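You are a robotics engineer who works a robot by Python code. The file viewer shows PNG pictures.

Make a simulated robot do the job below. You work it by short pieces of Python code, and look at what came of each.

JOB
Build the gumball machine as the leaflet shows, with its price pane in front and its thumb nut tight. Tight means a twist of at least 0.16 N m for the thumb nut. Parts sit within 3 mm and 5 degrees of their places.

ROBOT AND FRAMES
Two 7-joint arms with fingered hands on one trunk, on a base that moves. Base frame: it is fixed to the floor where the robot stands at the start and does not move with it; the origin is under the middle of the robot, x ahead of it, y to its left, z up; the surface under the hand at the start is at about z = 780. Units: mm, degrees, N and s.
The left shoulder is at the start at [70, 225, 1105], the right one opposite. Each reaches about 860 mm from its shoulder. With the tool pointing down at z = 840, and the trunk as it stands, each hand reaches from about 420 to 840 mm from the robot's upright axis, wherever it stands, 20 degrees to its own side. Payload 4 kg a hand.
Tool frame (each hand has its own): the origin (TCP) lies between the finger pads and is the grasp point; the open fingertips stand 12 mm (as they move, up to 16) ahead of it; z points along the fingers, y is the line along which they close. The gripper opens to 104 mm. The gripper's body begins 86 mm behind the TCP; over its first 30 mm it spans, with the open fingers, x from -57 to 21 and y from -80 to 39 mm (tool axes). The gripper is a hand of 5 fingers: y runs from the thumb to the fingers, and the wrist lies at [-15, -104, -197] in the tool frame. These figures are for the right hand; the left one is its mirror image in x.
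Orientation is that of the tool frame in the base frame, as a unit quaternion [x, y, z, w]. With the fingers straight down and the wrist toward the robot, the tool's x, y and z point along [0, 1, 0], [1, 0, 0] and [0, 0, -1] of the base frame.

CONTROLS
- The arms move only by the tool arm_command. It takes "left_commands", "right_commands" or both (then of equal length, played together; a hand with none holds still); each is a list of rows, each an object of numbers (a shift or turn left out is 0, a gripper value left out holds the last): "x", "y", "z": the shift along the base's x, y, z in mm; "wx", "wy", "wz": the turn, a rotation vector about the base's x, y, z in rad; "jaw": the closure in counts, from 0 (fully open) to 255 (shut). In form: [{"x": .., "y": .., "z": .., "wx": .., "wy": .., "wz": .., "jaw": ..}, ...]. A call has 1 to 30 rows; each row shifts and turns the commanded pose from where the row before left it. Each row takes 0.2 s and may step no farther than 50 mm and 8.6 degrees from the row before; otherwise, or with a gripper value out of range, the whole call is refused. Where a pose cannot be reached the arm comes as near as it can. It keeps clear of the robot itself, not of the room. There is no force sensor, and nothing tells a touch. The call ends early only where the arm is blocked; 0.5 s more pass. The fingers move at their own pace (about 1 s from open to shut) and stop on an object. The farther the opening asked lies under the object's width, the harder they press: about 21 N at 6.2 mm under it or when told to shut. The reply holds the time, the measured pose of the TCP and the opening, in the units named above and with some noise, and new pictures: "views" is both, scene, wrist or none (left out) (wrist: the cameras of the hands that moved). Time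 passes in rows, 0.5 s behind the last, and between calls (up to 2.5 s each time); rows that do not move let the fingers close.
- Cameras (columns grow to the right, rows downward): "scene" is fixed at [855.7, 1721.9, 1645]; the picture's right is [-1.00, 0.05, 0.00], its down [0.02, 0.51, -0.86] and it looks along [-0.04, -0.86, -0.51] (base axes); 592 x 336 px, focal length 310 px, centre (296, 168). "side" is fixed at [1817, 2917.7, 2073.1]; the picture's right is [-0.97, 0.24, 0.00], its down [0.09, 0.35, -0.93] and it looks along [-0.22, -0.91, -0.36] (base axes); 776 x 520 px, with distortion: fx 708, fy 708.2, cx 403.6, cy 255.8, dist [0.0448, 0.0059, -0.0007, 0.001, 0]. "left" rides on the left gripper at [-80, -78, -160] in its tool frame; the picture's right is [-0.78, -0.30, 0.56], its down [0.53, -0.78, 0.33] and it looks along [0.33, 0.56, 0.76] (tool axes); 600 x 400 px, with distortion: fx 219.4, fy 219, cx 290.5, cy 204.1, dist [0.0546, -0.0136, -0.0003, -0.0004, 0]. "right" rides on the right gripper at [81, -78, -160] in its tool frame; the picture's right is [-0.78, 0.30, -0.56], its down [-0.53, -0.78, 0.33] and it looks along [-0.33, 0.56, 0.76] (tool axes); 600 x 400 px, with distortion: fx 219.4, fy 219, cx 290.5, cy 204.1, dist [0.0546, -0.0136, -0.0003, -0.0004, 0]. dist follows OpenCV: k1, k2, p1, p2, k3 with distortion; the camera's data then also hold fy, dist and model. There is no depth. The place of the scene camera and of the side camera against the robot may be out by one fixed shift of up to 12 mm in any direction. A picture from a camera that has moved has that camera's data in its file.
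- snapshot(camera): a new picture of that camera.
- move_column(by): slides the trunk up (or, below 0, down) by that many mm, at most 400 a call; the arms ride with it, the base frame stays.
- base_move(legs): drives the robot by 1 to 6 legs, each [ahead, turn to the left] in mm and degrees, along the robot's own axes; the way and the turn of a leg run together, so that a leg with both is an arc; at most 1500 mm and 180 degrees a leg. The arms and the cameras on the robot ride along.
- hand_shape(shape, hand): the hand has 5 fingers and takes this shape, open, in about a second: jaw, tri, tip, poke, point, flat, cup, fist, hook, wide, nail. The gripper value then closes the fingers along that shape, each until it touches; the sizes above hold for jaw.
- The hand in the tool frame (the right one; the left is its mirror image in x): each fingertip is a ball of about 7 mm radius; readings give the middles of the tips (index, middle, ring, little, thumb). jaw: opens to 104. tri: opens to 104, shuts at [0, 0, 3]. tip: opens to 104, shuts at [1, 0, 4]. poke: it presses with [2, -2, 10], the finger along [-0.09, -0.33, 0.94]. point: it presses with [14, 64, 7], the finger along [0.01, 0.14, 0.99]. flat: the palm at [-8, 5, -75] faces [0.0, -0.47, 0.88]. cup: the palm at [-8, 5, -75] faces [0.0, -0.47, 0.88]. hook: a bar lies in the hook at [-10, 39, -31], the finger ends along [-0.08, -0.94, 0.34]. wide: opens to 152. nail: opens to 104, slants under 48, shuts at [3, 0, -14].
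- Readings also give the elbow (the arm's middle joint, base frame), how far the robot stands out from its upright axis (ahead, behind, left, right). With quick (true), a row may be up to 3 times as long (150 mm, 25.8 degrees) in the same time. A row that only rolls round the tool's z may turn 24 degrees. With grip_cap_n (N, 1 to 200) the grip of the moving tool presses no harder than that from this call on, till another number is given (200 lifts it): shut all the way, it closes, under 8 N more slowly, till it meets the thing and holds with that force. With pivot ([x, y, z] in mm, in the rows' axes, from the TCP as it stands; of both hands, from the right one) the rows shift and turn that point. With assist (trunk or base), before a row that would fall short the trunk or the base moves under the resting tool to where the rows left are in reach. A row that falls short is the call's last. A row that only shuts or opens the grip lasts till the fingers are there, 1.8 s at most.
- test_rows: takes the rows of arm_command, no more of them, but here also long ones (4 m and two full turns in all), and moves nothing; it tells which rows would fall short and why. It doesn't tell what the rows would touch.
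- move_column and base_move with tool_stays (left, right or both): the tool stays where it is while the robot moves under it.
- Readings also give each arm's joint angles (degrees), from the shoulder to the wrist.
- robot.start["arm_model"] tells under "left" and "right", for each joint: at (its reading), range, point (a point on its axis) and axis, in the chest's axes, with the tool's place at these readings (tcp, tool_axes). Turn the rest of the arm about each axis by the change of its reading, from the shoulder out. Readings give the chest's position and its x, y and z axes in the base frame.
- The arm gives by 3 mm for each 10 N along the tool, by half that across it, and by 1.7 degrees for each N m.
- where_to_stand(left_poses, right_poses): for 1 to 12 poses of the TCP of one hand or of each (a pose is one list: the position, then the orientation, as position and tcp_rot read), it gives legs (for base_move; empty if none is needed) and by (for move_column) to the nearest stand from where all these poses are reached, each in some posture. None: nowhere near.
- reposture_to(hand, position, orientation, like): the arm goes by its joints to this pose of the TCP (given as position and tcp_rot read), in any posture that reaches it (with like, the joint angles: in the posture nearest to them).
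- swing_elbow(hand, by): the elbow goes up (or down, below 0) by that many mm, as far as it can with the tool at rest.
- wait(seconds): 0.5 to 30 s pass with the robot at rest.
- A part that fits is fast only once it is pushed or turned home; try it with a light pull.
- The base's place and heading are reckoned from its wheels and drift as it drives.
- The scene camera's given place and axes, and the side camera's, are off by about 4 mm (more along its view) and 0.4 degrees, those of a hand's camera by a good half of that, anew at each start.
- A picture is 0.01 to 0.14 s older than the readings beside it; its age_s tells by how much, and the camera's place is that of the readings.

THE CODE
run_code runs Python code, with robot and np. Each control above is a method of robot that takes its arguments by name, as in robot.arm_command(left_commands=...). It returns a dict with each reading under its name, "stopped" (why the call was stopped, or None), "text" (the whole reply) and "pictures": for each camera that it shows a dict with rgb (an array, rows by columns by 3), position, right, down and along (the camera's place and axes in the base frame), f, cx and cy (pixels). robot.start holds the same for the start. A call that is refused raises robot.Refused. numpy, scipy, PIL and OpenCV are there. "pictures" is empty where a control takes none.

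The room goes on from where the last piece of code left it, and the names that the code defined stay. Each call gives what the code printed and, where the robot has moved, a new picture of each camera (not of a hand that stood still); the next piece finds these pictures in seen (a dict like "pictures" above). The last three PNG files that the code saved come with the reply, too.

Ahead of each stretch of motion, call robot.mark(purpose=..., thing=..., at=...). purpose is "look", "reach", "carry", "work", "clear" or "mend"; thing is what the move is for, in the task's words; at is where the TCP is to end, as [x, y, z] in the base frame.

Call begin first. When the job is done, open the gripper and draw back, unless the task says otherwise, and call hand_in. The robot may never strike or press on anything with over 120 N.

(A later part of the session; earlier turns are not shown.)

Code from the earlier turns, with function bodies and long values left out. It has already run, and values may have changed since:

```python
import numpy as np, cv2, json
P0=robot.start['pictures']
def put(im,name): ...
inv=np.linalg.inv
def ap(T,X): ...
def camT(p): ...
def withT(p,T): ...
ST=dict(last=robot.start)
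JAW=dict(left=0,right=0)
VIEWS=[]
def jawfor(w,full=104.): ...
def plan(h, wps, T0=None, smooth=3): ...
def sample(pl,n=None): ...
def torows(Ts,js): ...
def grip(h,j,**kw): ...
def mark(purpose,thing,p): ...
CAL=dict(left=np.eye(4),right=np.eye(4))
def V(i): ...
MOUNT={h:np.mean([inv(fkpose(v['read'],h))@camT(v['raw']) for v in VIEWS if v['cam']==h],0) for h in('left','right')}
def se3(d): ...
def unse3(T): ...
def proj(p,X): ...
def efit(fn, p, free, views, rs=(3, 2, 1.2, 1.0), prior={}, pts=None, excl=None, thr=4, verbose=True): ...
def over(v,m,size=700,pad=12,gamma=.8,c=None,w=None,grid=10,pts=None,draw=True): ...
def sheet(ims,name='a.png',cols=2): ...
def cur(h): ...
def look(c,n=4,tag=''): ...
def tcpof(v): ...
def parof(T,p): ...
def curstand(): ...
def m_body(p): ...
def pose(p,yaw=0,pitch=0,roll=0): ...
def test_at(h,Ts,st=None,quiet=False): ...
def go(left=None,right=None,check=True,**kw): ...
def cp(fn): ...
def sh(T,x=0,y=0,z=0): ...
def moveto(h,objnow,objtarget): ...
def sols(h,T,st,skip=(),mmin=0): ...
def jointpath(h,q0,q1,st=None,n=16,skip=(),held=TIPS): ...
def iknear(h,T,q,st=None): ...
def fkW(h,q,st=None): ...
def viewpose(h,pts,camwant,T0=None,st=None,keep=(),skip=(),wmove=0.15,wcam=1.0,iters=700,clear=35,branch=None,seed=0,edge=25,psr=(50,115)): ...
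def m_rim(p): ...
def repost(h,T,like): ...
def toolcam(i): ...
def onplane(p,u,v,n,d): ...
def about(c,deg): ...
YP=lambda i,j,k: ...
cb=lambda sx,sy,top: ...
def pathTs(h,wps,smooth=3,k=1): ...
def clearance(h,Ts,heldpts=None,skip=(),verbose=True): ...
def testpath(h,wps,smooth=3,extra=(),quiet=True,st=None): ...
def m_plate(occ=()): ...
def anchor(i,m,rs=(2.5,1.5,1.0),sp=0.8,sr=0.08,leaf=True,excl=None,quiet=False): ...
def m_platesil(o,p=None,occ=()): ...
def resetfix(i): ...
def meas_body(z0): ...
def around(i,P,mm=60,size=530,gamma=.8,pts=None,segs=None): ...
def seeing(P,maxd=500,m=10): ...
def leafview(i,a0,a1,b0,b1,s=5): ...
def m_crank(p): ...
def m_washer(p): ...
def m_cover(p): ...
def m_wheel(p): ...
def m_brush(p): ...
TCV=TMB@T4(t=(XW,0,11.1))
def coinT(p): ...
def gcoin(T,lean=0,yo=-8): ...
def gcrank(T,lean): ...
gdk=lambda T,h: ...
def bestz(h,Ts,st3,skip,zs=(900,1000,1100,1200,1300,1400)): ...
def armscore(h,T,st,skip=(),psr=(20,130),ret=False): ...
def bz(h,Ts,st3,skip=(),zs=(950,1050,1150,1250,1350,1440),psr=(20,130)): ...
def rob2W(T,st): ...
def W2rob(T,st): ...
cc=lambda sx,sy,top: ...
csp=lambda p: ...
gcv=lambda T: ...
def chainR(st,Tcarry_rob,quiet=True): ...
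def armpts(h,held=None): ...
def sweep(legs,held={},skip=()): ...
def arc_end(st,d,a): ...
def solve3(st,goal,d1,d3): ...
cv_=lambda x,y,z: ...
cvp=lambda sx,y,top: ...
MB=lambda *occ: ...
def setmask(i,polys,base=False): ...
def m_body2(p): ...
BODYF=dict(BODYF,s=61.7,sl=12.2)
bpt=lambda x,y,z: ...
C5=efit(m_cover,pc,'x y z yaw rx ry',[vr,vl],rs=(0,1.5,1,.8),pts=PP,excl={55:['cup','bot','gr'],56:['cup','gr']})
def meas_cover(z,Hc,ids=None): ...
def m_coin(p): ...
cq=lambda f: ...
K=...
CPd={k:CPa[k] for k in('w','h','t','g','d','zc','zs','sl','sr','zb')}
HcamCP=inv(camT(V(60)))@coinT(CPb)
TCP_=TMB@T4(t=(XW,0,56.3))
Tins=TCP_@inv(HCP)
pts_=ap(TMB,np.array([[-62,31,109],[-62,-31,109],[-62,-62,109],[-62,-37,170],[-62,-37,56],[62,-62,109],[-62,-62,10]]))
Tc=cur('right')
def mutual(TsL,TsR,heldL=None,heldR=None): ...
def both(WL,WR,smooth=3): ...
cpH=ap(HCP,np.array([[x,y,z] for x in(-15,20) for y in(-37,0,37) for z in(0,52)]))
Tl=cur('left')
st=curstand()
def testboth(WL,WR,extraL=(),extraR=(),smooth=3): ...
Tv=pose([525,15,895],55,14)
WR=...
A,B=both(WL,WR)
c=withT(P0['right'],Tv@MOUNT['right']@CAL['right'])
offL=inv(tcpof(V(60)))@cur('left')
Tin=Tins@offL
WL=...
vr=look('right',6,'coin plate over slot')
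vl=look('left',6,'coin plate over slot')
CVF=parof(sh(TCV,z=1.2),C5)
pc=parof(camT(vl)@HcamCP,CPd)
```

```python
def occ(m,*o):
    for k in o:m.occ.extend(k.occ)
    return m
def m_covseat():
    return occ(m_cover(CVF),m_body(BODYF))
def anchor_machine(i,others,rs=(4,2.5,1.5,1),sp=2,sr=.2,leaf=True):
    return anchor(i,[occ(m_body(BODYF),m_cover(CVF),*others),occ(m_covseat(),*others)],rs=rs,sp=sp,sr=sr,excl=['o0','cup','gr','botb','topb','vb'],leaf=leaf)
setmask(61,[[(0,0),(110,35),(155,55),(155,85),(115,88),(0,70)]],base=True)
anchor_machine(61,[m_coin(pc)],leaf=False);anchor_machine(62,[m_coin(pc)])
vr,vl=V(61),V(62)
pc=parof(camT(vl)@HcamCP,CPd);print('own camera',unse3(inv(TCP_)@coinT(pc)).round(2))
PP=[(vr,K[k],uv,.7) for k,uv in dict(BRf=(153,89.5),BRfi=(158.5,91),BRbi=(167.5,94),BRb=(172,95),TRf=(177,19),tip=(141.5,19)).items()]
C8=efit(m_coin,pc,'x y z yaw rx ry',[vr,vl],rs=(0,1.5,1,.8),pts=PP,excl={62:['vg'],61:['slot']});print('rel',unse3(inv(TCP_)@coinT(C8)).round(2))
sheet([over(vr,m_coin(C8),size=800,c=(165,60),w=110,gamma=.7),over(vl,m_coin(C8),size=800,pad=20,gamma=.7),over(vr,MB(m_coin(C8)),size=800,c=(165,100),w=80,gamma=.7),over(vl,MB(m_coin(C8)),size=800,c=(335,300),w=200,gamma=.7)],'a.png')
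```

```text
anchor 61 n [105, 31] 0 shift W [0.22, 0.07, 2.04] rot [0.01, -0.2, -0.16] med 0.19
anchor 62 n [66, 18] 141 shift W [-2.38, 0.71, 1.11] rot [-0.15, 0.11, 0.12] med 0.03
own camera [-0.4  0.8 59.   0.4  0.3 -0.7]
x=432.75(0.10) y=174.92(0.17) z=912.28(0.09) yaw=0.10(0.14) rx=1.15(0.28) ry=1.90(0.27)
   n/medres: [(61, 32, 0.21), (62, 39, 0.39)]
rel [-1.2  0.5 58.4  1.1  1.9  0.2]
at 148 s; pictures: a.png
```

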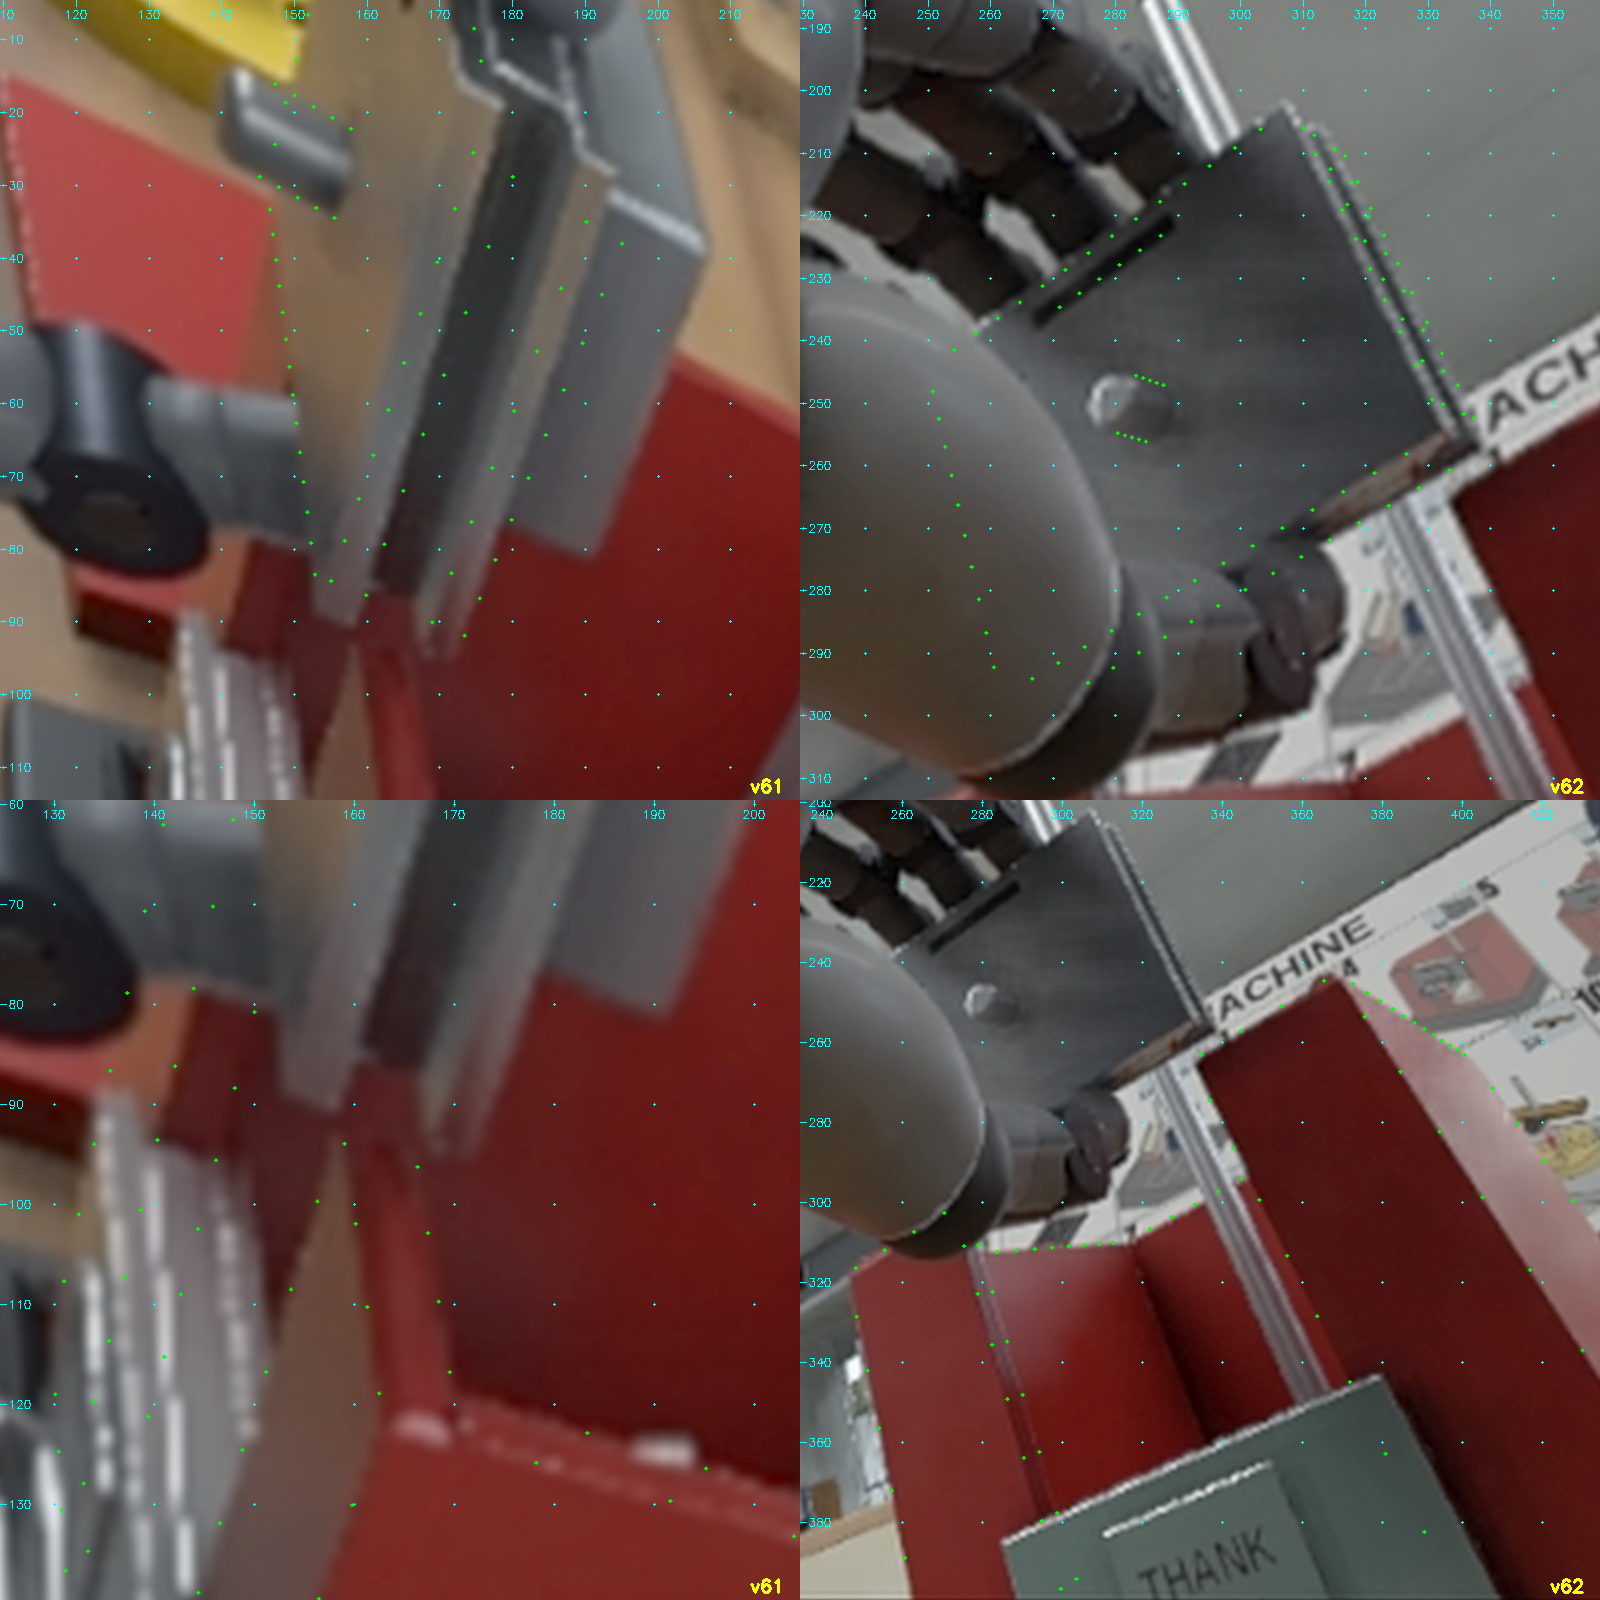

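```python
PP=[(vr,K[k],uv,.6) for k,uv in dict(BRf=(152.8,89),BRfi=(158.3,91),BRbi=(167,94.5),BRb=(172,95.5),TRf=(172.8,16),TRfi=(178.7,19.5),TRbi=(189,26.3),TRb=(194.2,28.7),Wf=(177.3,13.3),Wb=(187.5,19.5)).items()]
C8=efit(m_coin,pc,'x y z yaw rx ry',[vr,vl],rs=(0,1.2,1,.8),pts=PP,excl={62:['vg'],61:['slot']});print('rel',unse3(inv(TCP_)@coinT(C8)).round(2))
C8r=efit(m_coin,C8,'x y z yaw rx ry',[vr],rs=(0,1,.8),pts=PP,excl={61:['slot']},prior=dict(y=.5));print('rel',unse3(inv(TCP_)@coinT(C8r)).round(2))
sheet([over(vr,m_coin(C8),size=800,c=(165,60),w=110,gamma=.7),over(vl,m_coin(C8),size=800,pad=20,gamma=.7)],'a.png')
```

```text
x=432.72(0.09) y=173.86(0.14) z=913.05(0.10) yaw=-0.39(0.13) rx=1.14(0.20) ry=-0.33(0.15)
   n/medres: [(61, 54, 0.16), (62, 25, 0.46)]
rel [-1.3 -0.5 59.1  1.1 -0.3 -0.3]
x=432.61(0.15) y=173.94(0.45) z=913.07(0.25) yaw=-0.19(0.21) rx=1.22(0.24) ry=-0.35(0.17)
   n/medres: [(61, 51, 0.15)]
rel [-1.4 -0.5 59.2  1.2 -0.3 -0.1]
at 148 s; pictures: a.png
```

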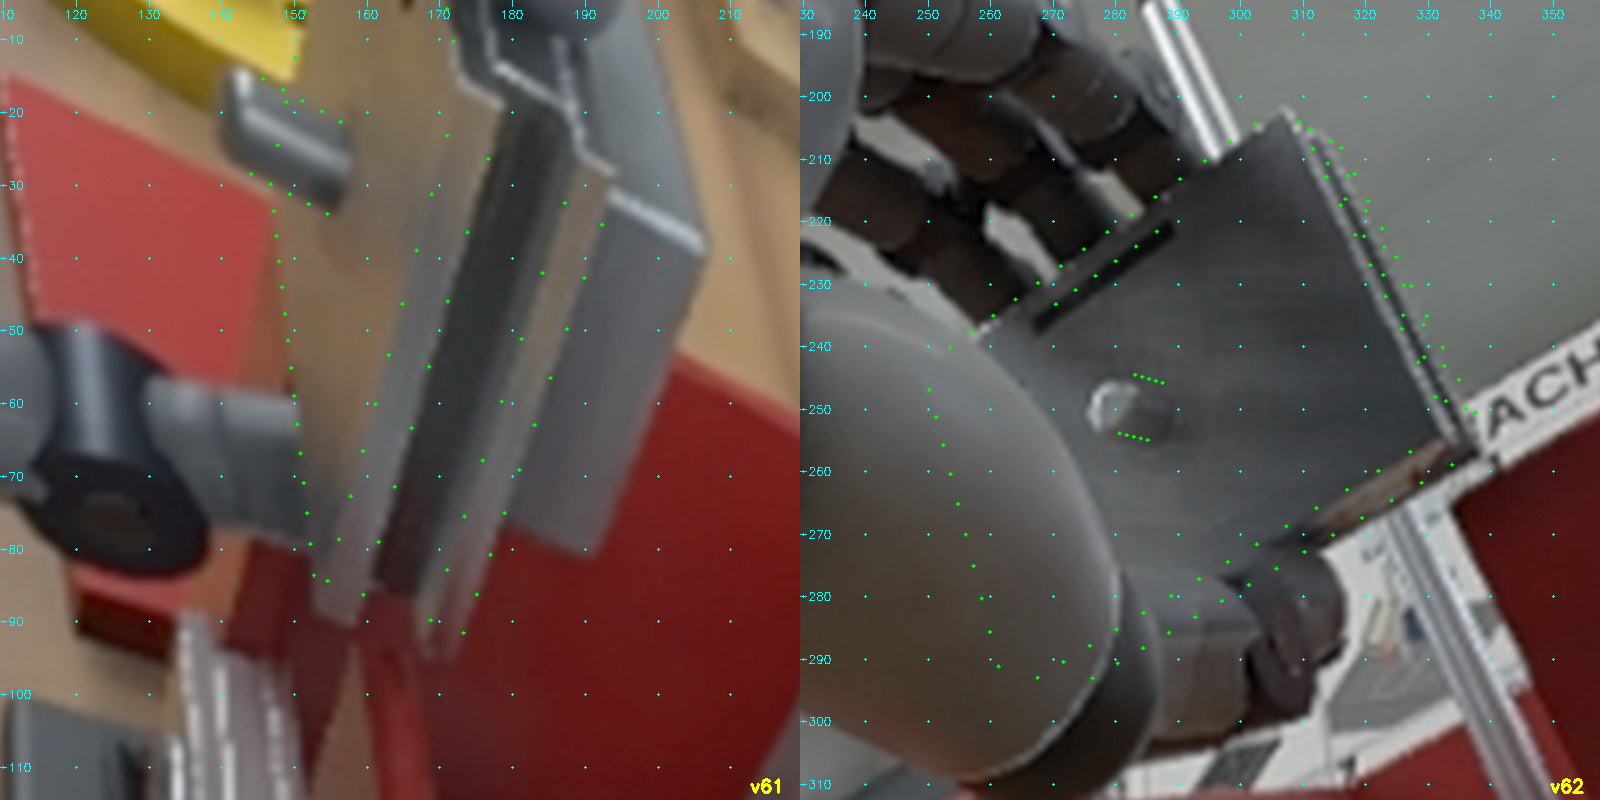

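```python
Tnow=TCP_@se3([-1.35,0.6,58.5,0.8,-0.2,-0.3])
Tt=moveto('left',Tnow,sh(TCP_,z=54.5))
go(left=[(Tt,2.5,None,.6)],smooth=1)
def meas_coin(z,ref=61,pts=None):
    vr=look('right',6,'coin');vl=look('left',6,'coin');ir,il=vr['id'],vl['id']
    VIEWS[ir]['fix']=inv(camT(VIEWS[ir]['raw'])@CAL['right'])@camT(VIEWS[ref]['raw'])@CAL['right']@VIEWS[ref]['fix']
    pc=parof(sh(TCP_,z=z),CPd);c=proj(V(ir),ap(coinT(pc),np.array([[-6,-5,-7.]])))[0]
    setmask(ir,[[(0,c[1]-70),(c[0]-40,c[1]-25),(c[0]+2,c[1]-14),(c[0]+2,c[1]+14),(c[0]-40,c[1]+20),(0,c[1])]],base=True)
    anchor_machine(ir,[m_coin(pc)],rs=(1.2,1),sp=.3,sr=.05,leaf=False);anchor_machine(il,[m_coin(pc)])
    vr,vl=V(ir),V(il);po=parof(camT(vl)@HcamCP,CPd);print('own camera',unse3(inv(TCP_)@coinT(po)).round(2))
    f=lambda p:occ(m_coin(p),m_body(BODYF))
    C=efit(f,pc,'x y z yaw rx ry',[vr,vl],rs=(1.5,1.2,1,.8),excl={il:['vg'],ir:['slot']});print('rel',unse3(inv(TCP_)@coinT(C)).round(2))
    cr=proj(vr,ap(coinT(pc),np.array([[0,-37,15.]])))[0]
    sheet([over(vr,f(C),size=800,c=cr,w=100,gamma=.7),over(vl,f(C),size=800,pad=20,gamma=.7)],'a.png')
    sheet([over(vr,f(C),size=800,c=(163,92),w=50,gamma=.6,draw=False),over(vl,f(C),size=800,c=(305,270),w=140,gamma=.6,draw=False)],'b.png')
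    return C
C9=meas_coin(54.5)
```

```text
left W [432.3 166.7 932.5] ypr [ 1.2 90.6  2.1] w 46.8 q [-19.5, -1.9, -15.5, 95.8, -3.4, 50.1, -7.1] elbow [-61.6 207.  912.2]
   err [-0.2  0.3 -0.8] [ 0.1 -0.3  0.3] rows 2
view 63 right coin
view 64 left coin
anchor 63 n [99, 32] 0 shift W [0.02, 0.04, 0.01] rot [-0.02, 0.0, 0.01] med 0.19
anchor 64 n [66, 20] 131 shift W [-1.4, 0.24, 2.27] rot [-0.11, 0.16, 0.07] med 0.03
own camera [ 1.9 -0.1 55.5 -0.3  0.2 -0.3]
x=434.60(0.09) y=174.06(0.16) z=909.11(0.09) yaw=-1.09(0.14) rx=1.15(0.29) ry=-1.27(0.23)
   n/medres: [(63, 47, 0.2), (64, 32, 0.15)]
rel [ 0.6 -0.3 55.2  1.1 -1.3 -1. ]
at 149 s; pictures: scene, left, side, a.png, b.png
```

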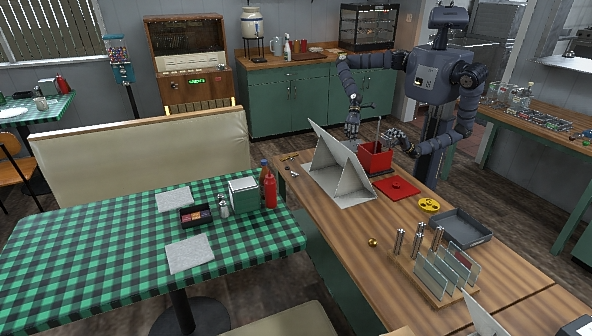

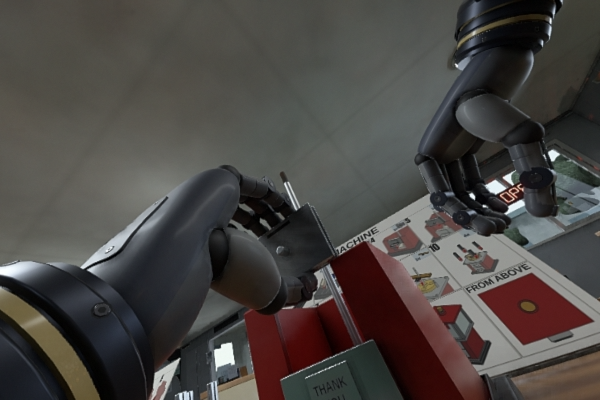

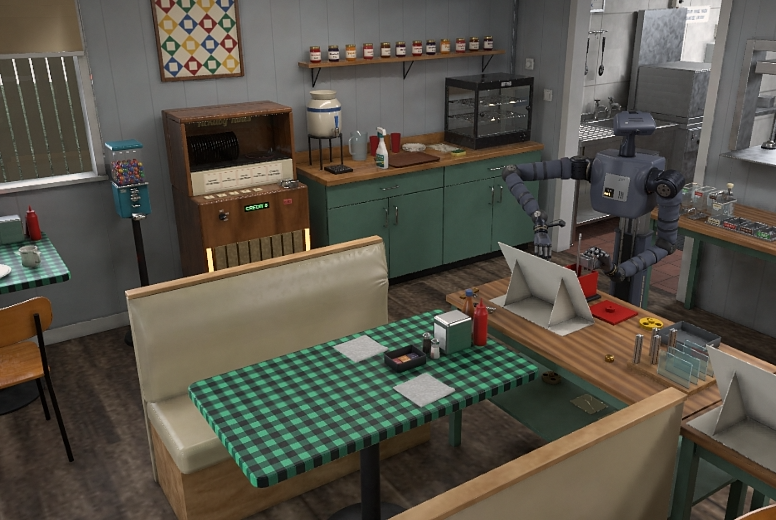

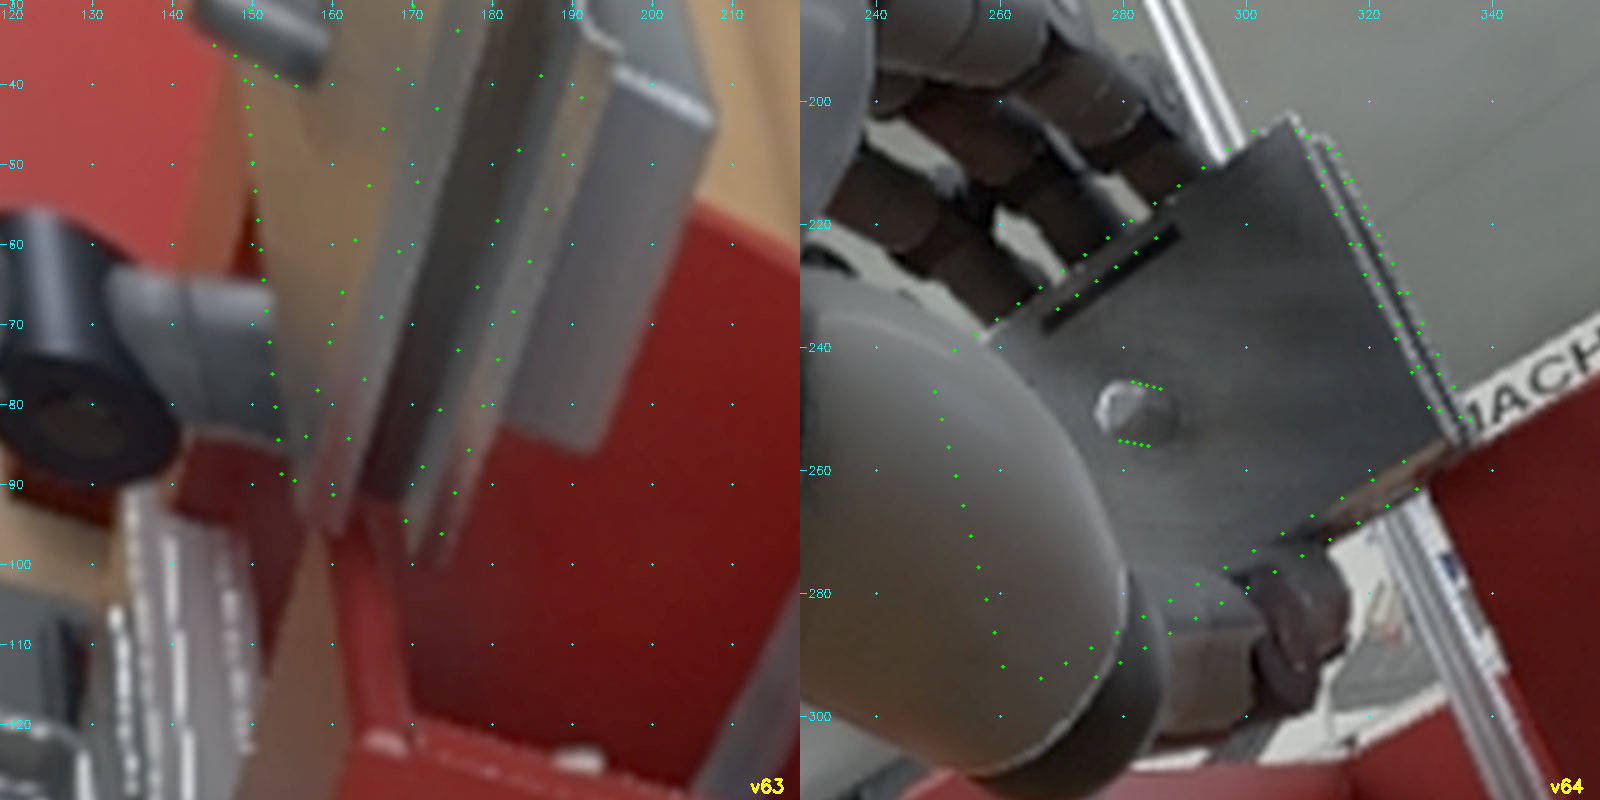

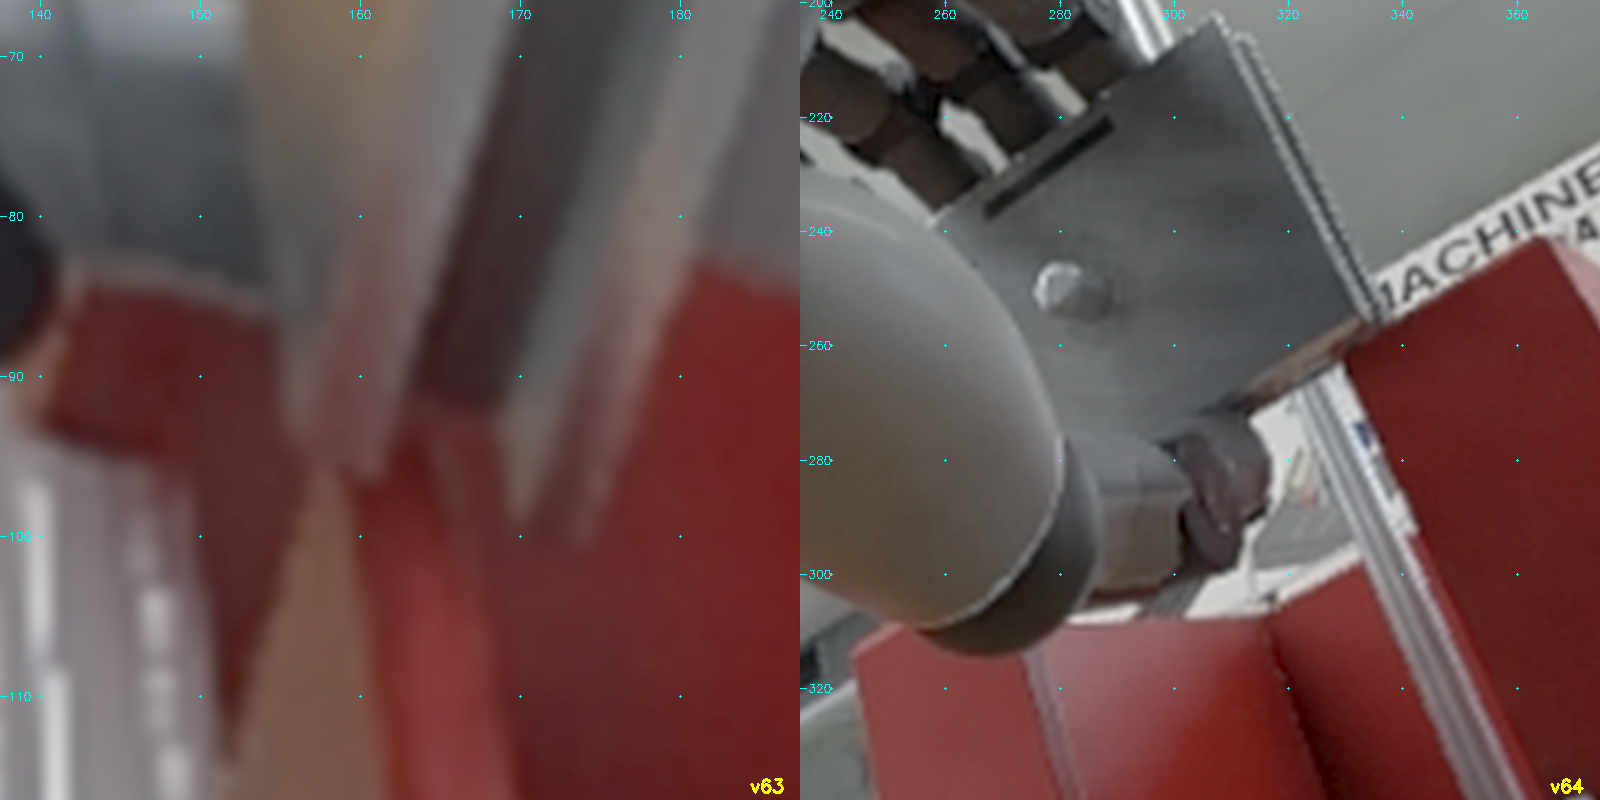

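```python
vr,vl=V(63),V(64)
put(over(vr,m_coin(C9),size=1000,c=(170,55),w=110,gamma=.7,draw=False),'b.png')
# track the corner points of view 61 by template matching
def track(va,vb,uv,guess,r=6,s=4):
    A=cv2.resize(cv2.getRectSubPix(va['rgb'],(2*r+1,2*r+1),tuple(map(float,uv))),None,fx=s,fy=s,interpolation=cv2.INTER_CUBIC)
    B=cv2.resize(cv2.getRectSubPix(vb['rgb'],(2*r+9,2*r+9),tuple(map(float,guess))),None,fx=s,fy=s,interpolation=cv2.INTER_CUBIC)
    R=cv2.matchTemplate(B,A,cv2.TM_CCOEFF_NORMED);_,mx,_,l=cv2.minMaxLoc(R);return np.array(guess)+np.array(l)/s-4,mx
uv61=dict(BRf=(152.8,89),BRfi=(158.3,91),BRbi=(167,94.5),BRb=(172,95.5),TRf=(172.8,16),TRfi=(178.7,19.5),TRbi=(189,26.3),TRb=(194.2,28.7),Wf=(177.3,13.3),Wb=(187.5,19.5))
uv63=dict(BRf=(155.3,94.6),BRfi=(160.9,96.8),BRbi=(169.6,100),BRb=(174.3,101))
for k in('TRf','TRfi','TRbi','TRb','Wf','Wb'):
    q,mx=track(V(61),vr,uv61[k],np.array(uv61[k])+[2,7]);uv63[k]=tuple(q);print(k,q-uv61[k],round(mx,2))
PP=[(vr,K[k],uv,.5) for k,uv in uv63.items()]
C9=efit(m_coin,parof(TCP_@se3([.6,0,55,0,0,0]),CPd),'x y z yaw rx ry',[vr,vl],rs=(0,1,.8),pts=PP,excl={64:['vg'],63:['slot']});print('rel',unse3(inv(TCP_)@coinT(C9)).round(2))
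C9r=efit(m_coin,dict(C9),'x y z yaw rx ry',[vr],rs=(0,1,.8),pts=PP,excl={63:['slot']},prior=dict(y=.5));print('rel',unse3(inv(TCP_)@coinT(C9r)).round(2))
sheet([over(vr,m_coin(C9),size=800,c=(165,65),w=110,gamma=.7),over(vl,m_coin(C9),size=800,pad=20,gamma=.7)],'a.png')
```

```text
TRf [2.5 8. ] 0.91
TRfi [2.5 8. ] 0.95
TRbi [2.  7.2] 0.98
TRb [2. 7.] 0.97
Wf [2.5 8. ] 0.96
Wb [2.  7.8] 0.98
x=434.69(0.07) y=172.88(0.14) z=909.57(0.10) yaw=0.29(0.12) rx=0.47(0.20) ry=-0.56(0.14)
   n/medres: [(63, 64, 0.12), (64, 26, 0.42)]
rel [ 0.7 -1.5 55.7  0.5 -0.6  0.4]
x=434.66(0.11) y=172.82(0.43) z=909.65(0.25) yaw=0.28(0.12) rx=0.53(0.22) ry=-0.54(0.14)
   n/medres: [(63, 64, 0.12)]
rel [ 0.7 -1.6 55.8  0.5 -0.5  0.4]
at 149 s; pictures: b.png, a.png
```

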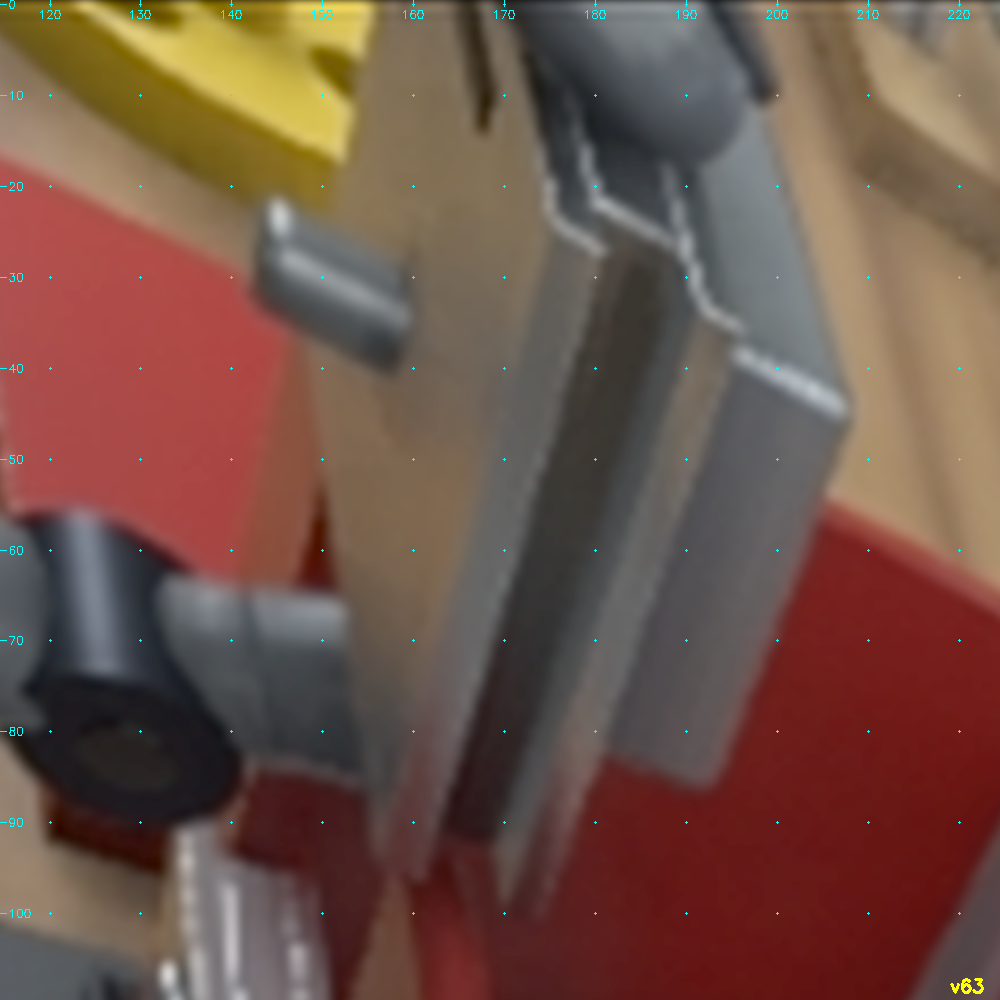

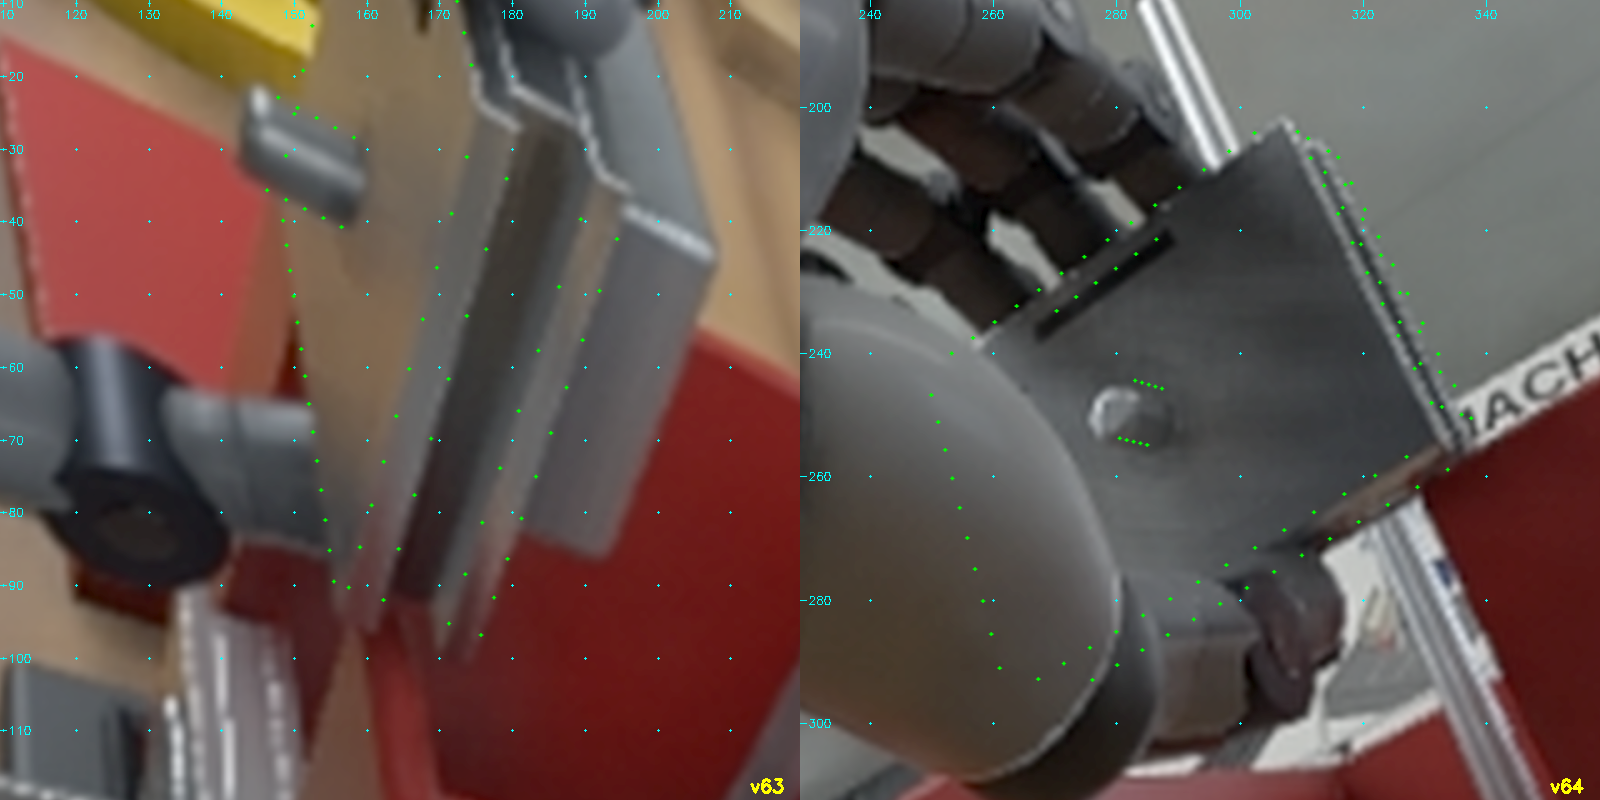

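```python
Tnow=TCP_@se3([0.65,-0.2,55,0.2,-0.4,0.3])
Tt=moveto('left',Tnow,sh(TCP_,z=48))
go(left=[(sh(Tt,z=6.5),1,None,.5),(Tt,2.5,None)],smooth=1)
C10=meas_coin(48);print(ST['last']['left_fingertips'])
```

```text
left W [431.2 167.3 926.3] ypr [ 1.2 89.9  1.8] w 47.4 q [-18.3, 2.4, -19.8, 95.2, 4.9, 50.3, -13.2] elbow [-59.9 232.3 911.3]
   err [-0.5  0.3  0.7] [-0.1  0.3  0.3] rows 4
view 65 right coin
view 66 left coin
anchor 65 n [102, 28] 0 shift W [-0.04, 0.1, 0.05] rot [-0.0, -0.03, 0.02] med 0.2
anchor 66 n [63, 21] 124 shift W [-1.65, -0.11, 1.95] rot [-0.1, 0.11, 0.13] med 0.03
own camera [ 0.2  0.1 49.  -0.6  0.9 -0.2]
x=433.69(0.09) y=174.72(0.16) z=902.36(0.10) yaw=0.80(0.12) rx=-0.81(0.29) ry=0.47(0.16)
   n/medres: [(65, 59, 0.12), (66, 38, 0.35)]
rel [-0.3  0.3 48.5 -0.8  0.5  0.9]
[[-6.4, 31.5, 4.2], [11.0, 31.8, 3.2], [28.2, 30.6, 1.7], [42.5, 29.4, -12.3], [0.2, -31.0, 3.0]]
at 150 s; pictures: scene, left, side, a.png, b.png
```

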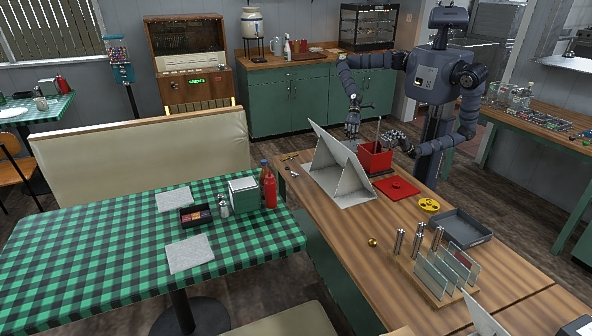

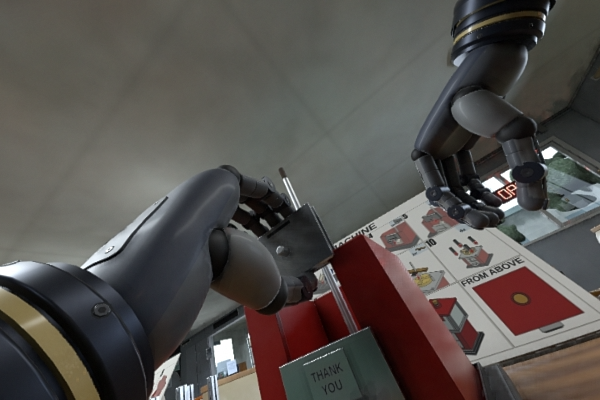

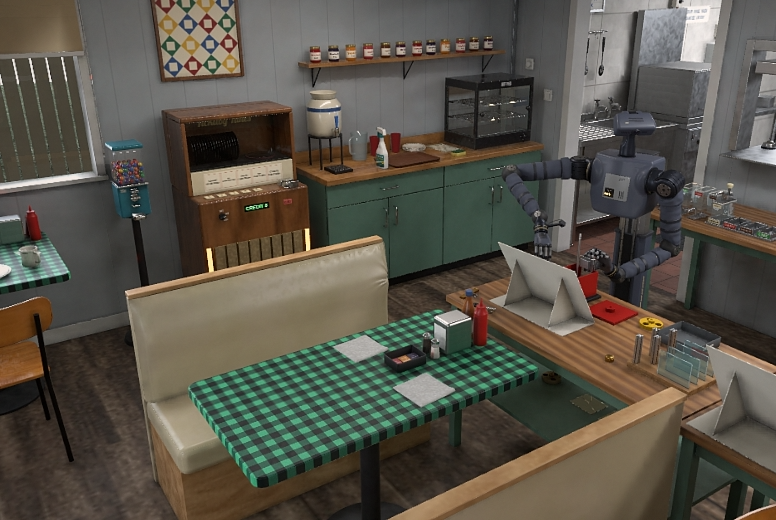

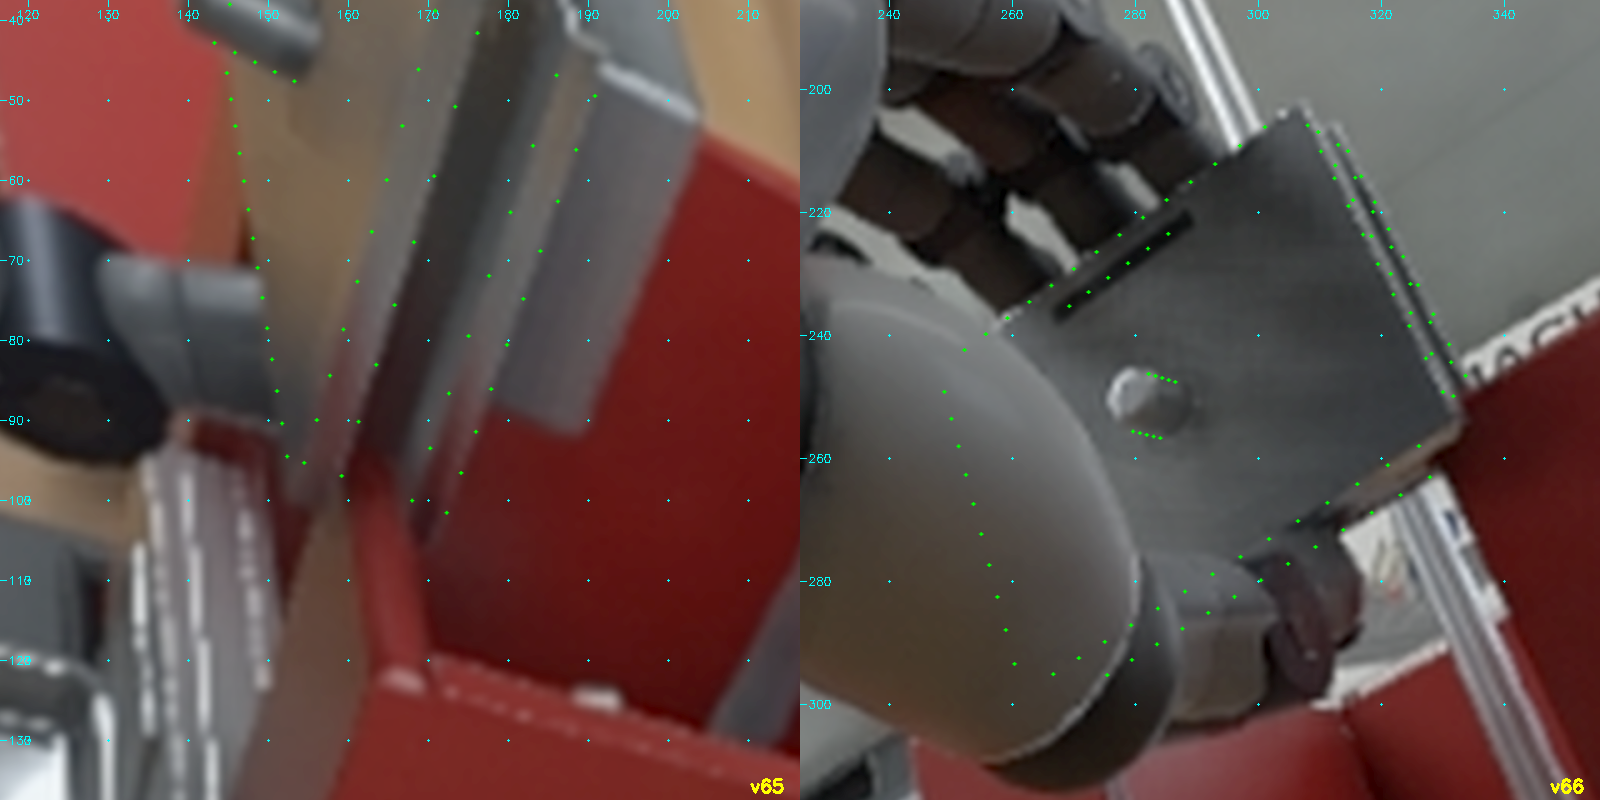

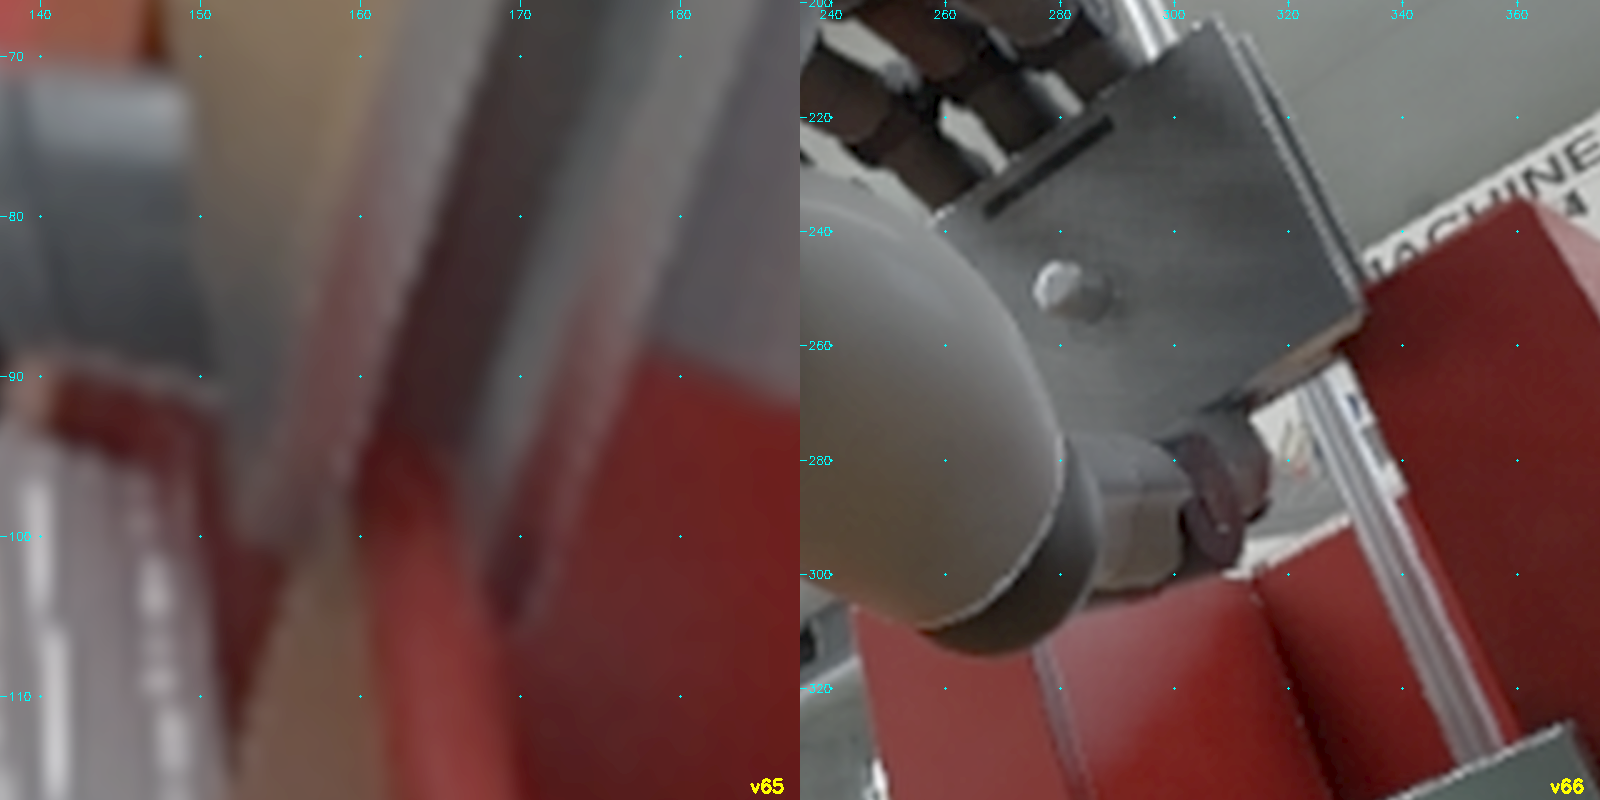

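```python
Tnow=TCP_@se3([-0.2,0.2,48.6,-0.6,0.5,0.5])
Tt=moveto('left',Tnow,sh(TCP_,z=17))
go(left=[(sh(Tt,z=26),4,None,.5),(sh(Tt,z=4),8,None),(Tt,4,None)],smooth=2)
C11=meas_coin(17);print(ST['last']['left_fingertips'])
```

```text
left W [431.9 167.1 895.4] ypr [ 0.6 90.7  2.4] w 47.4 q [-15.3, 3.8, -21.6, 86.6, 6.8, 57.4, -14.0] elbow [-46.5 239.  909.5]
   err [0.7 0.2 0.8] [ 0.1 -0.4 -0.1] rows 7
view 67 right coin
view 68 left coin
anchor 67 n [101, 17] 0 shift W [-0.05, 0.06, 0.07] rot [-0.01, -0.0, 0.05] med 0.2
anchor 68 n [41, 25] 118 shift W [-1.51, 0.23, 0.59] rot [-0.09, 0.11, 0.1] med 0.03
own camera [ 1.4  0.4 16.9  0.1 -0.  -0.8]
x=434.12(0.08) y=175.09(0.18) z=870.41(0.10) yaw=0.28(0.11) rx=0.44(0.29) ry=-0.17(0.17)
   n/medres: [(67, 50, 0.14), (68, 31, 0.28)]
rel [ 0.1  0.7 16.5  0.4 -0.2  0.4]
[[-6.4, 31.5, 4.2], [11.0, 31.8, 3.2], [28.2, 30.6, 1.7], [42.5, 29.4, -12.3], [0.2, -31.0, 3.0]]
at 152 s; pictures: scene, left, side, a.png, b.png
```

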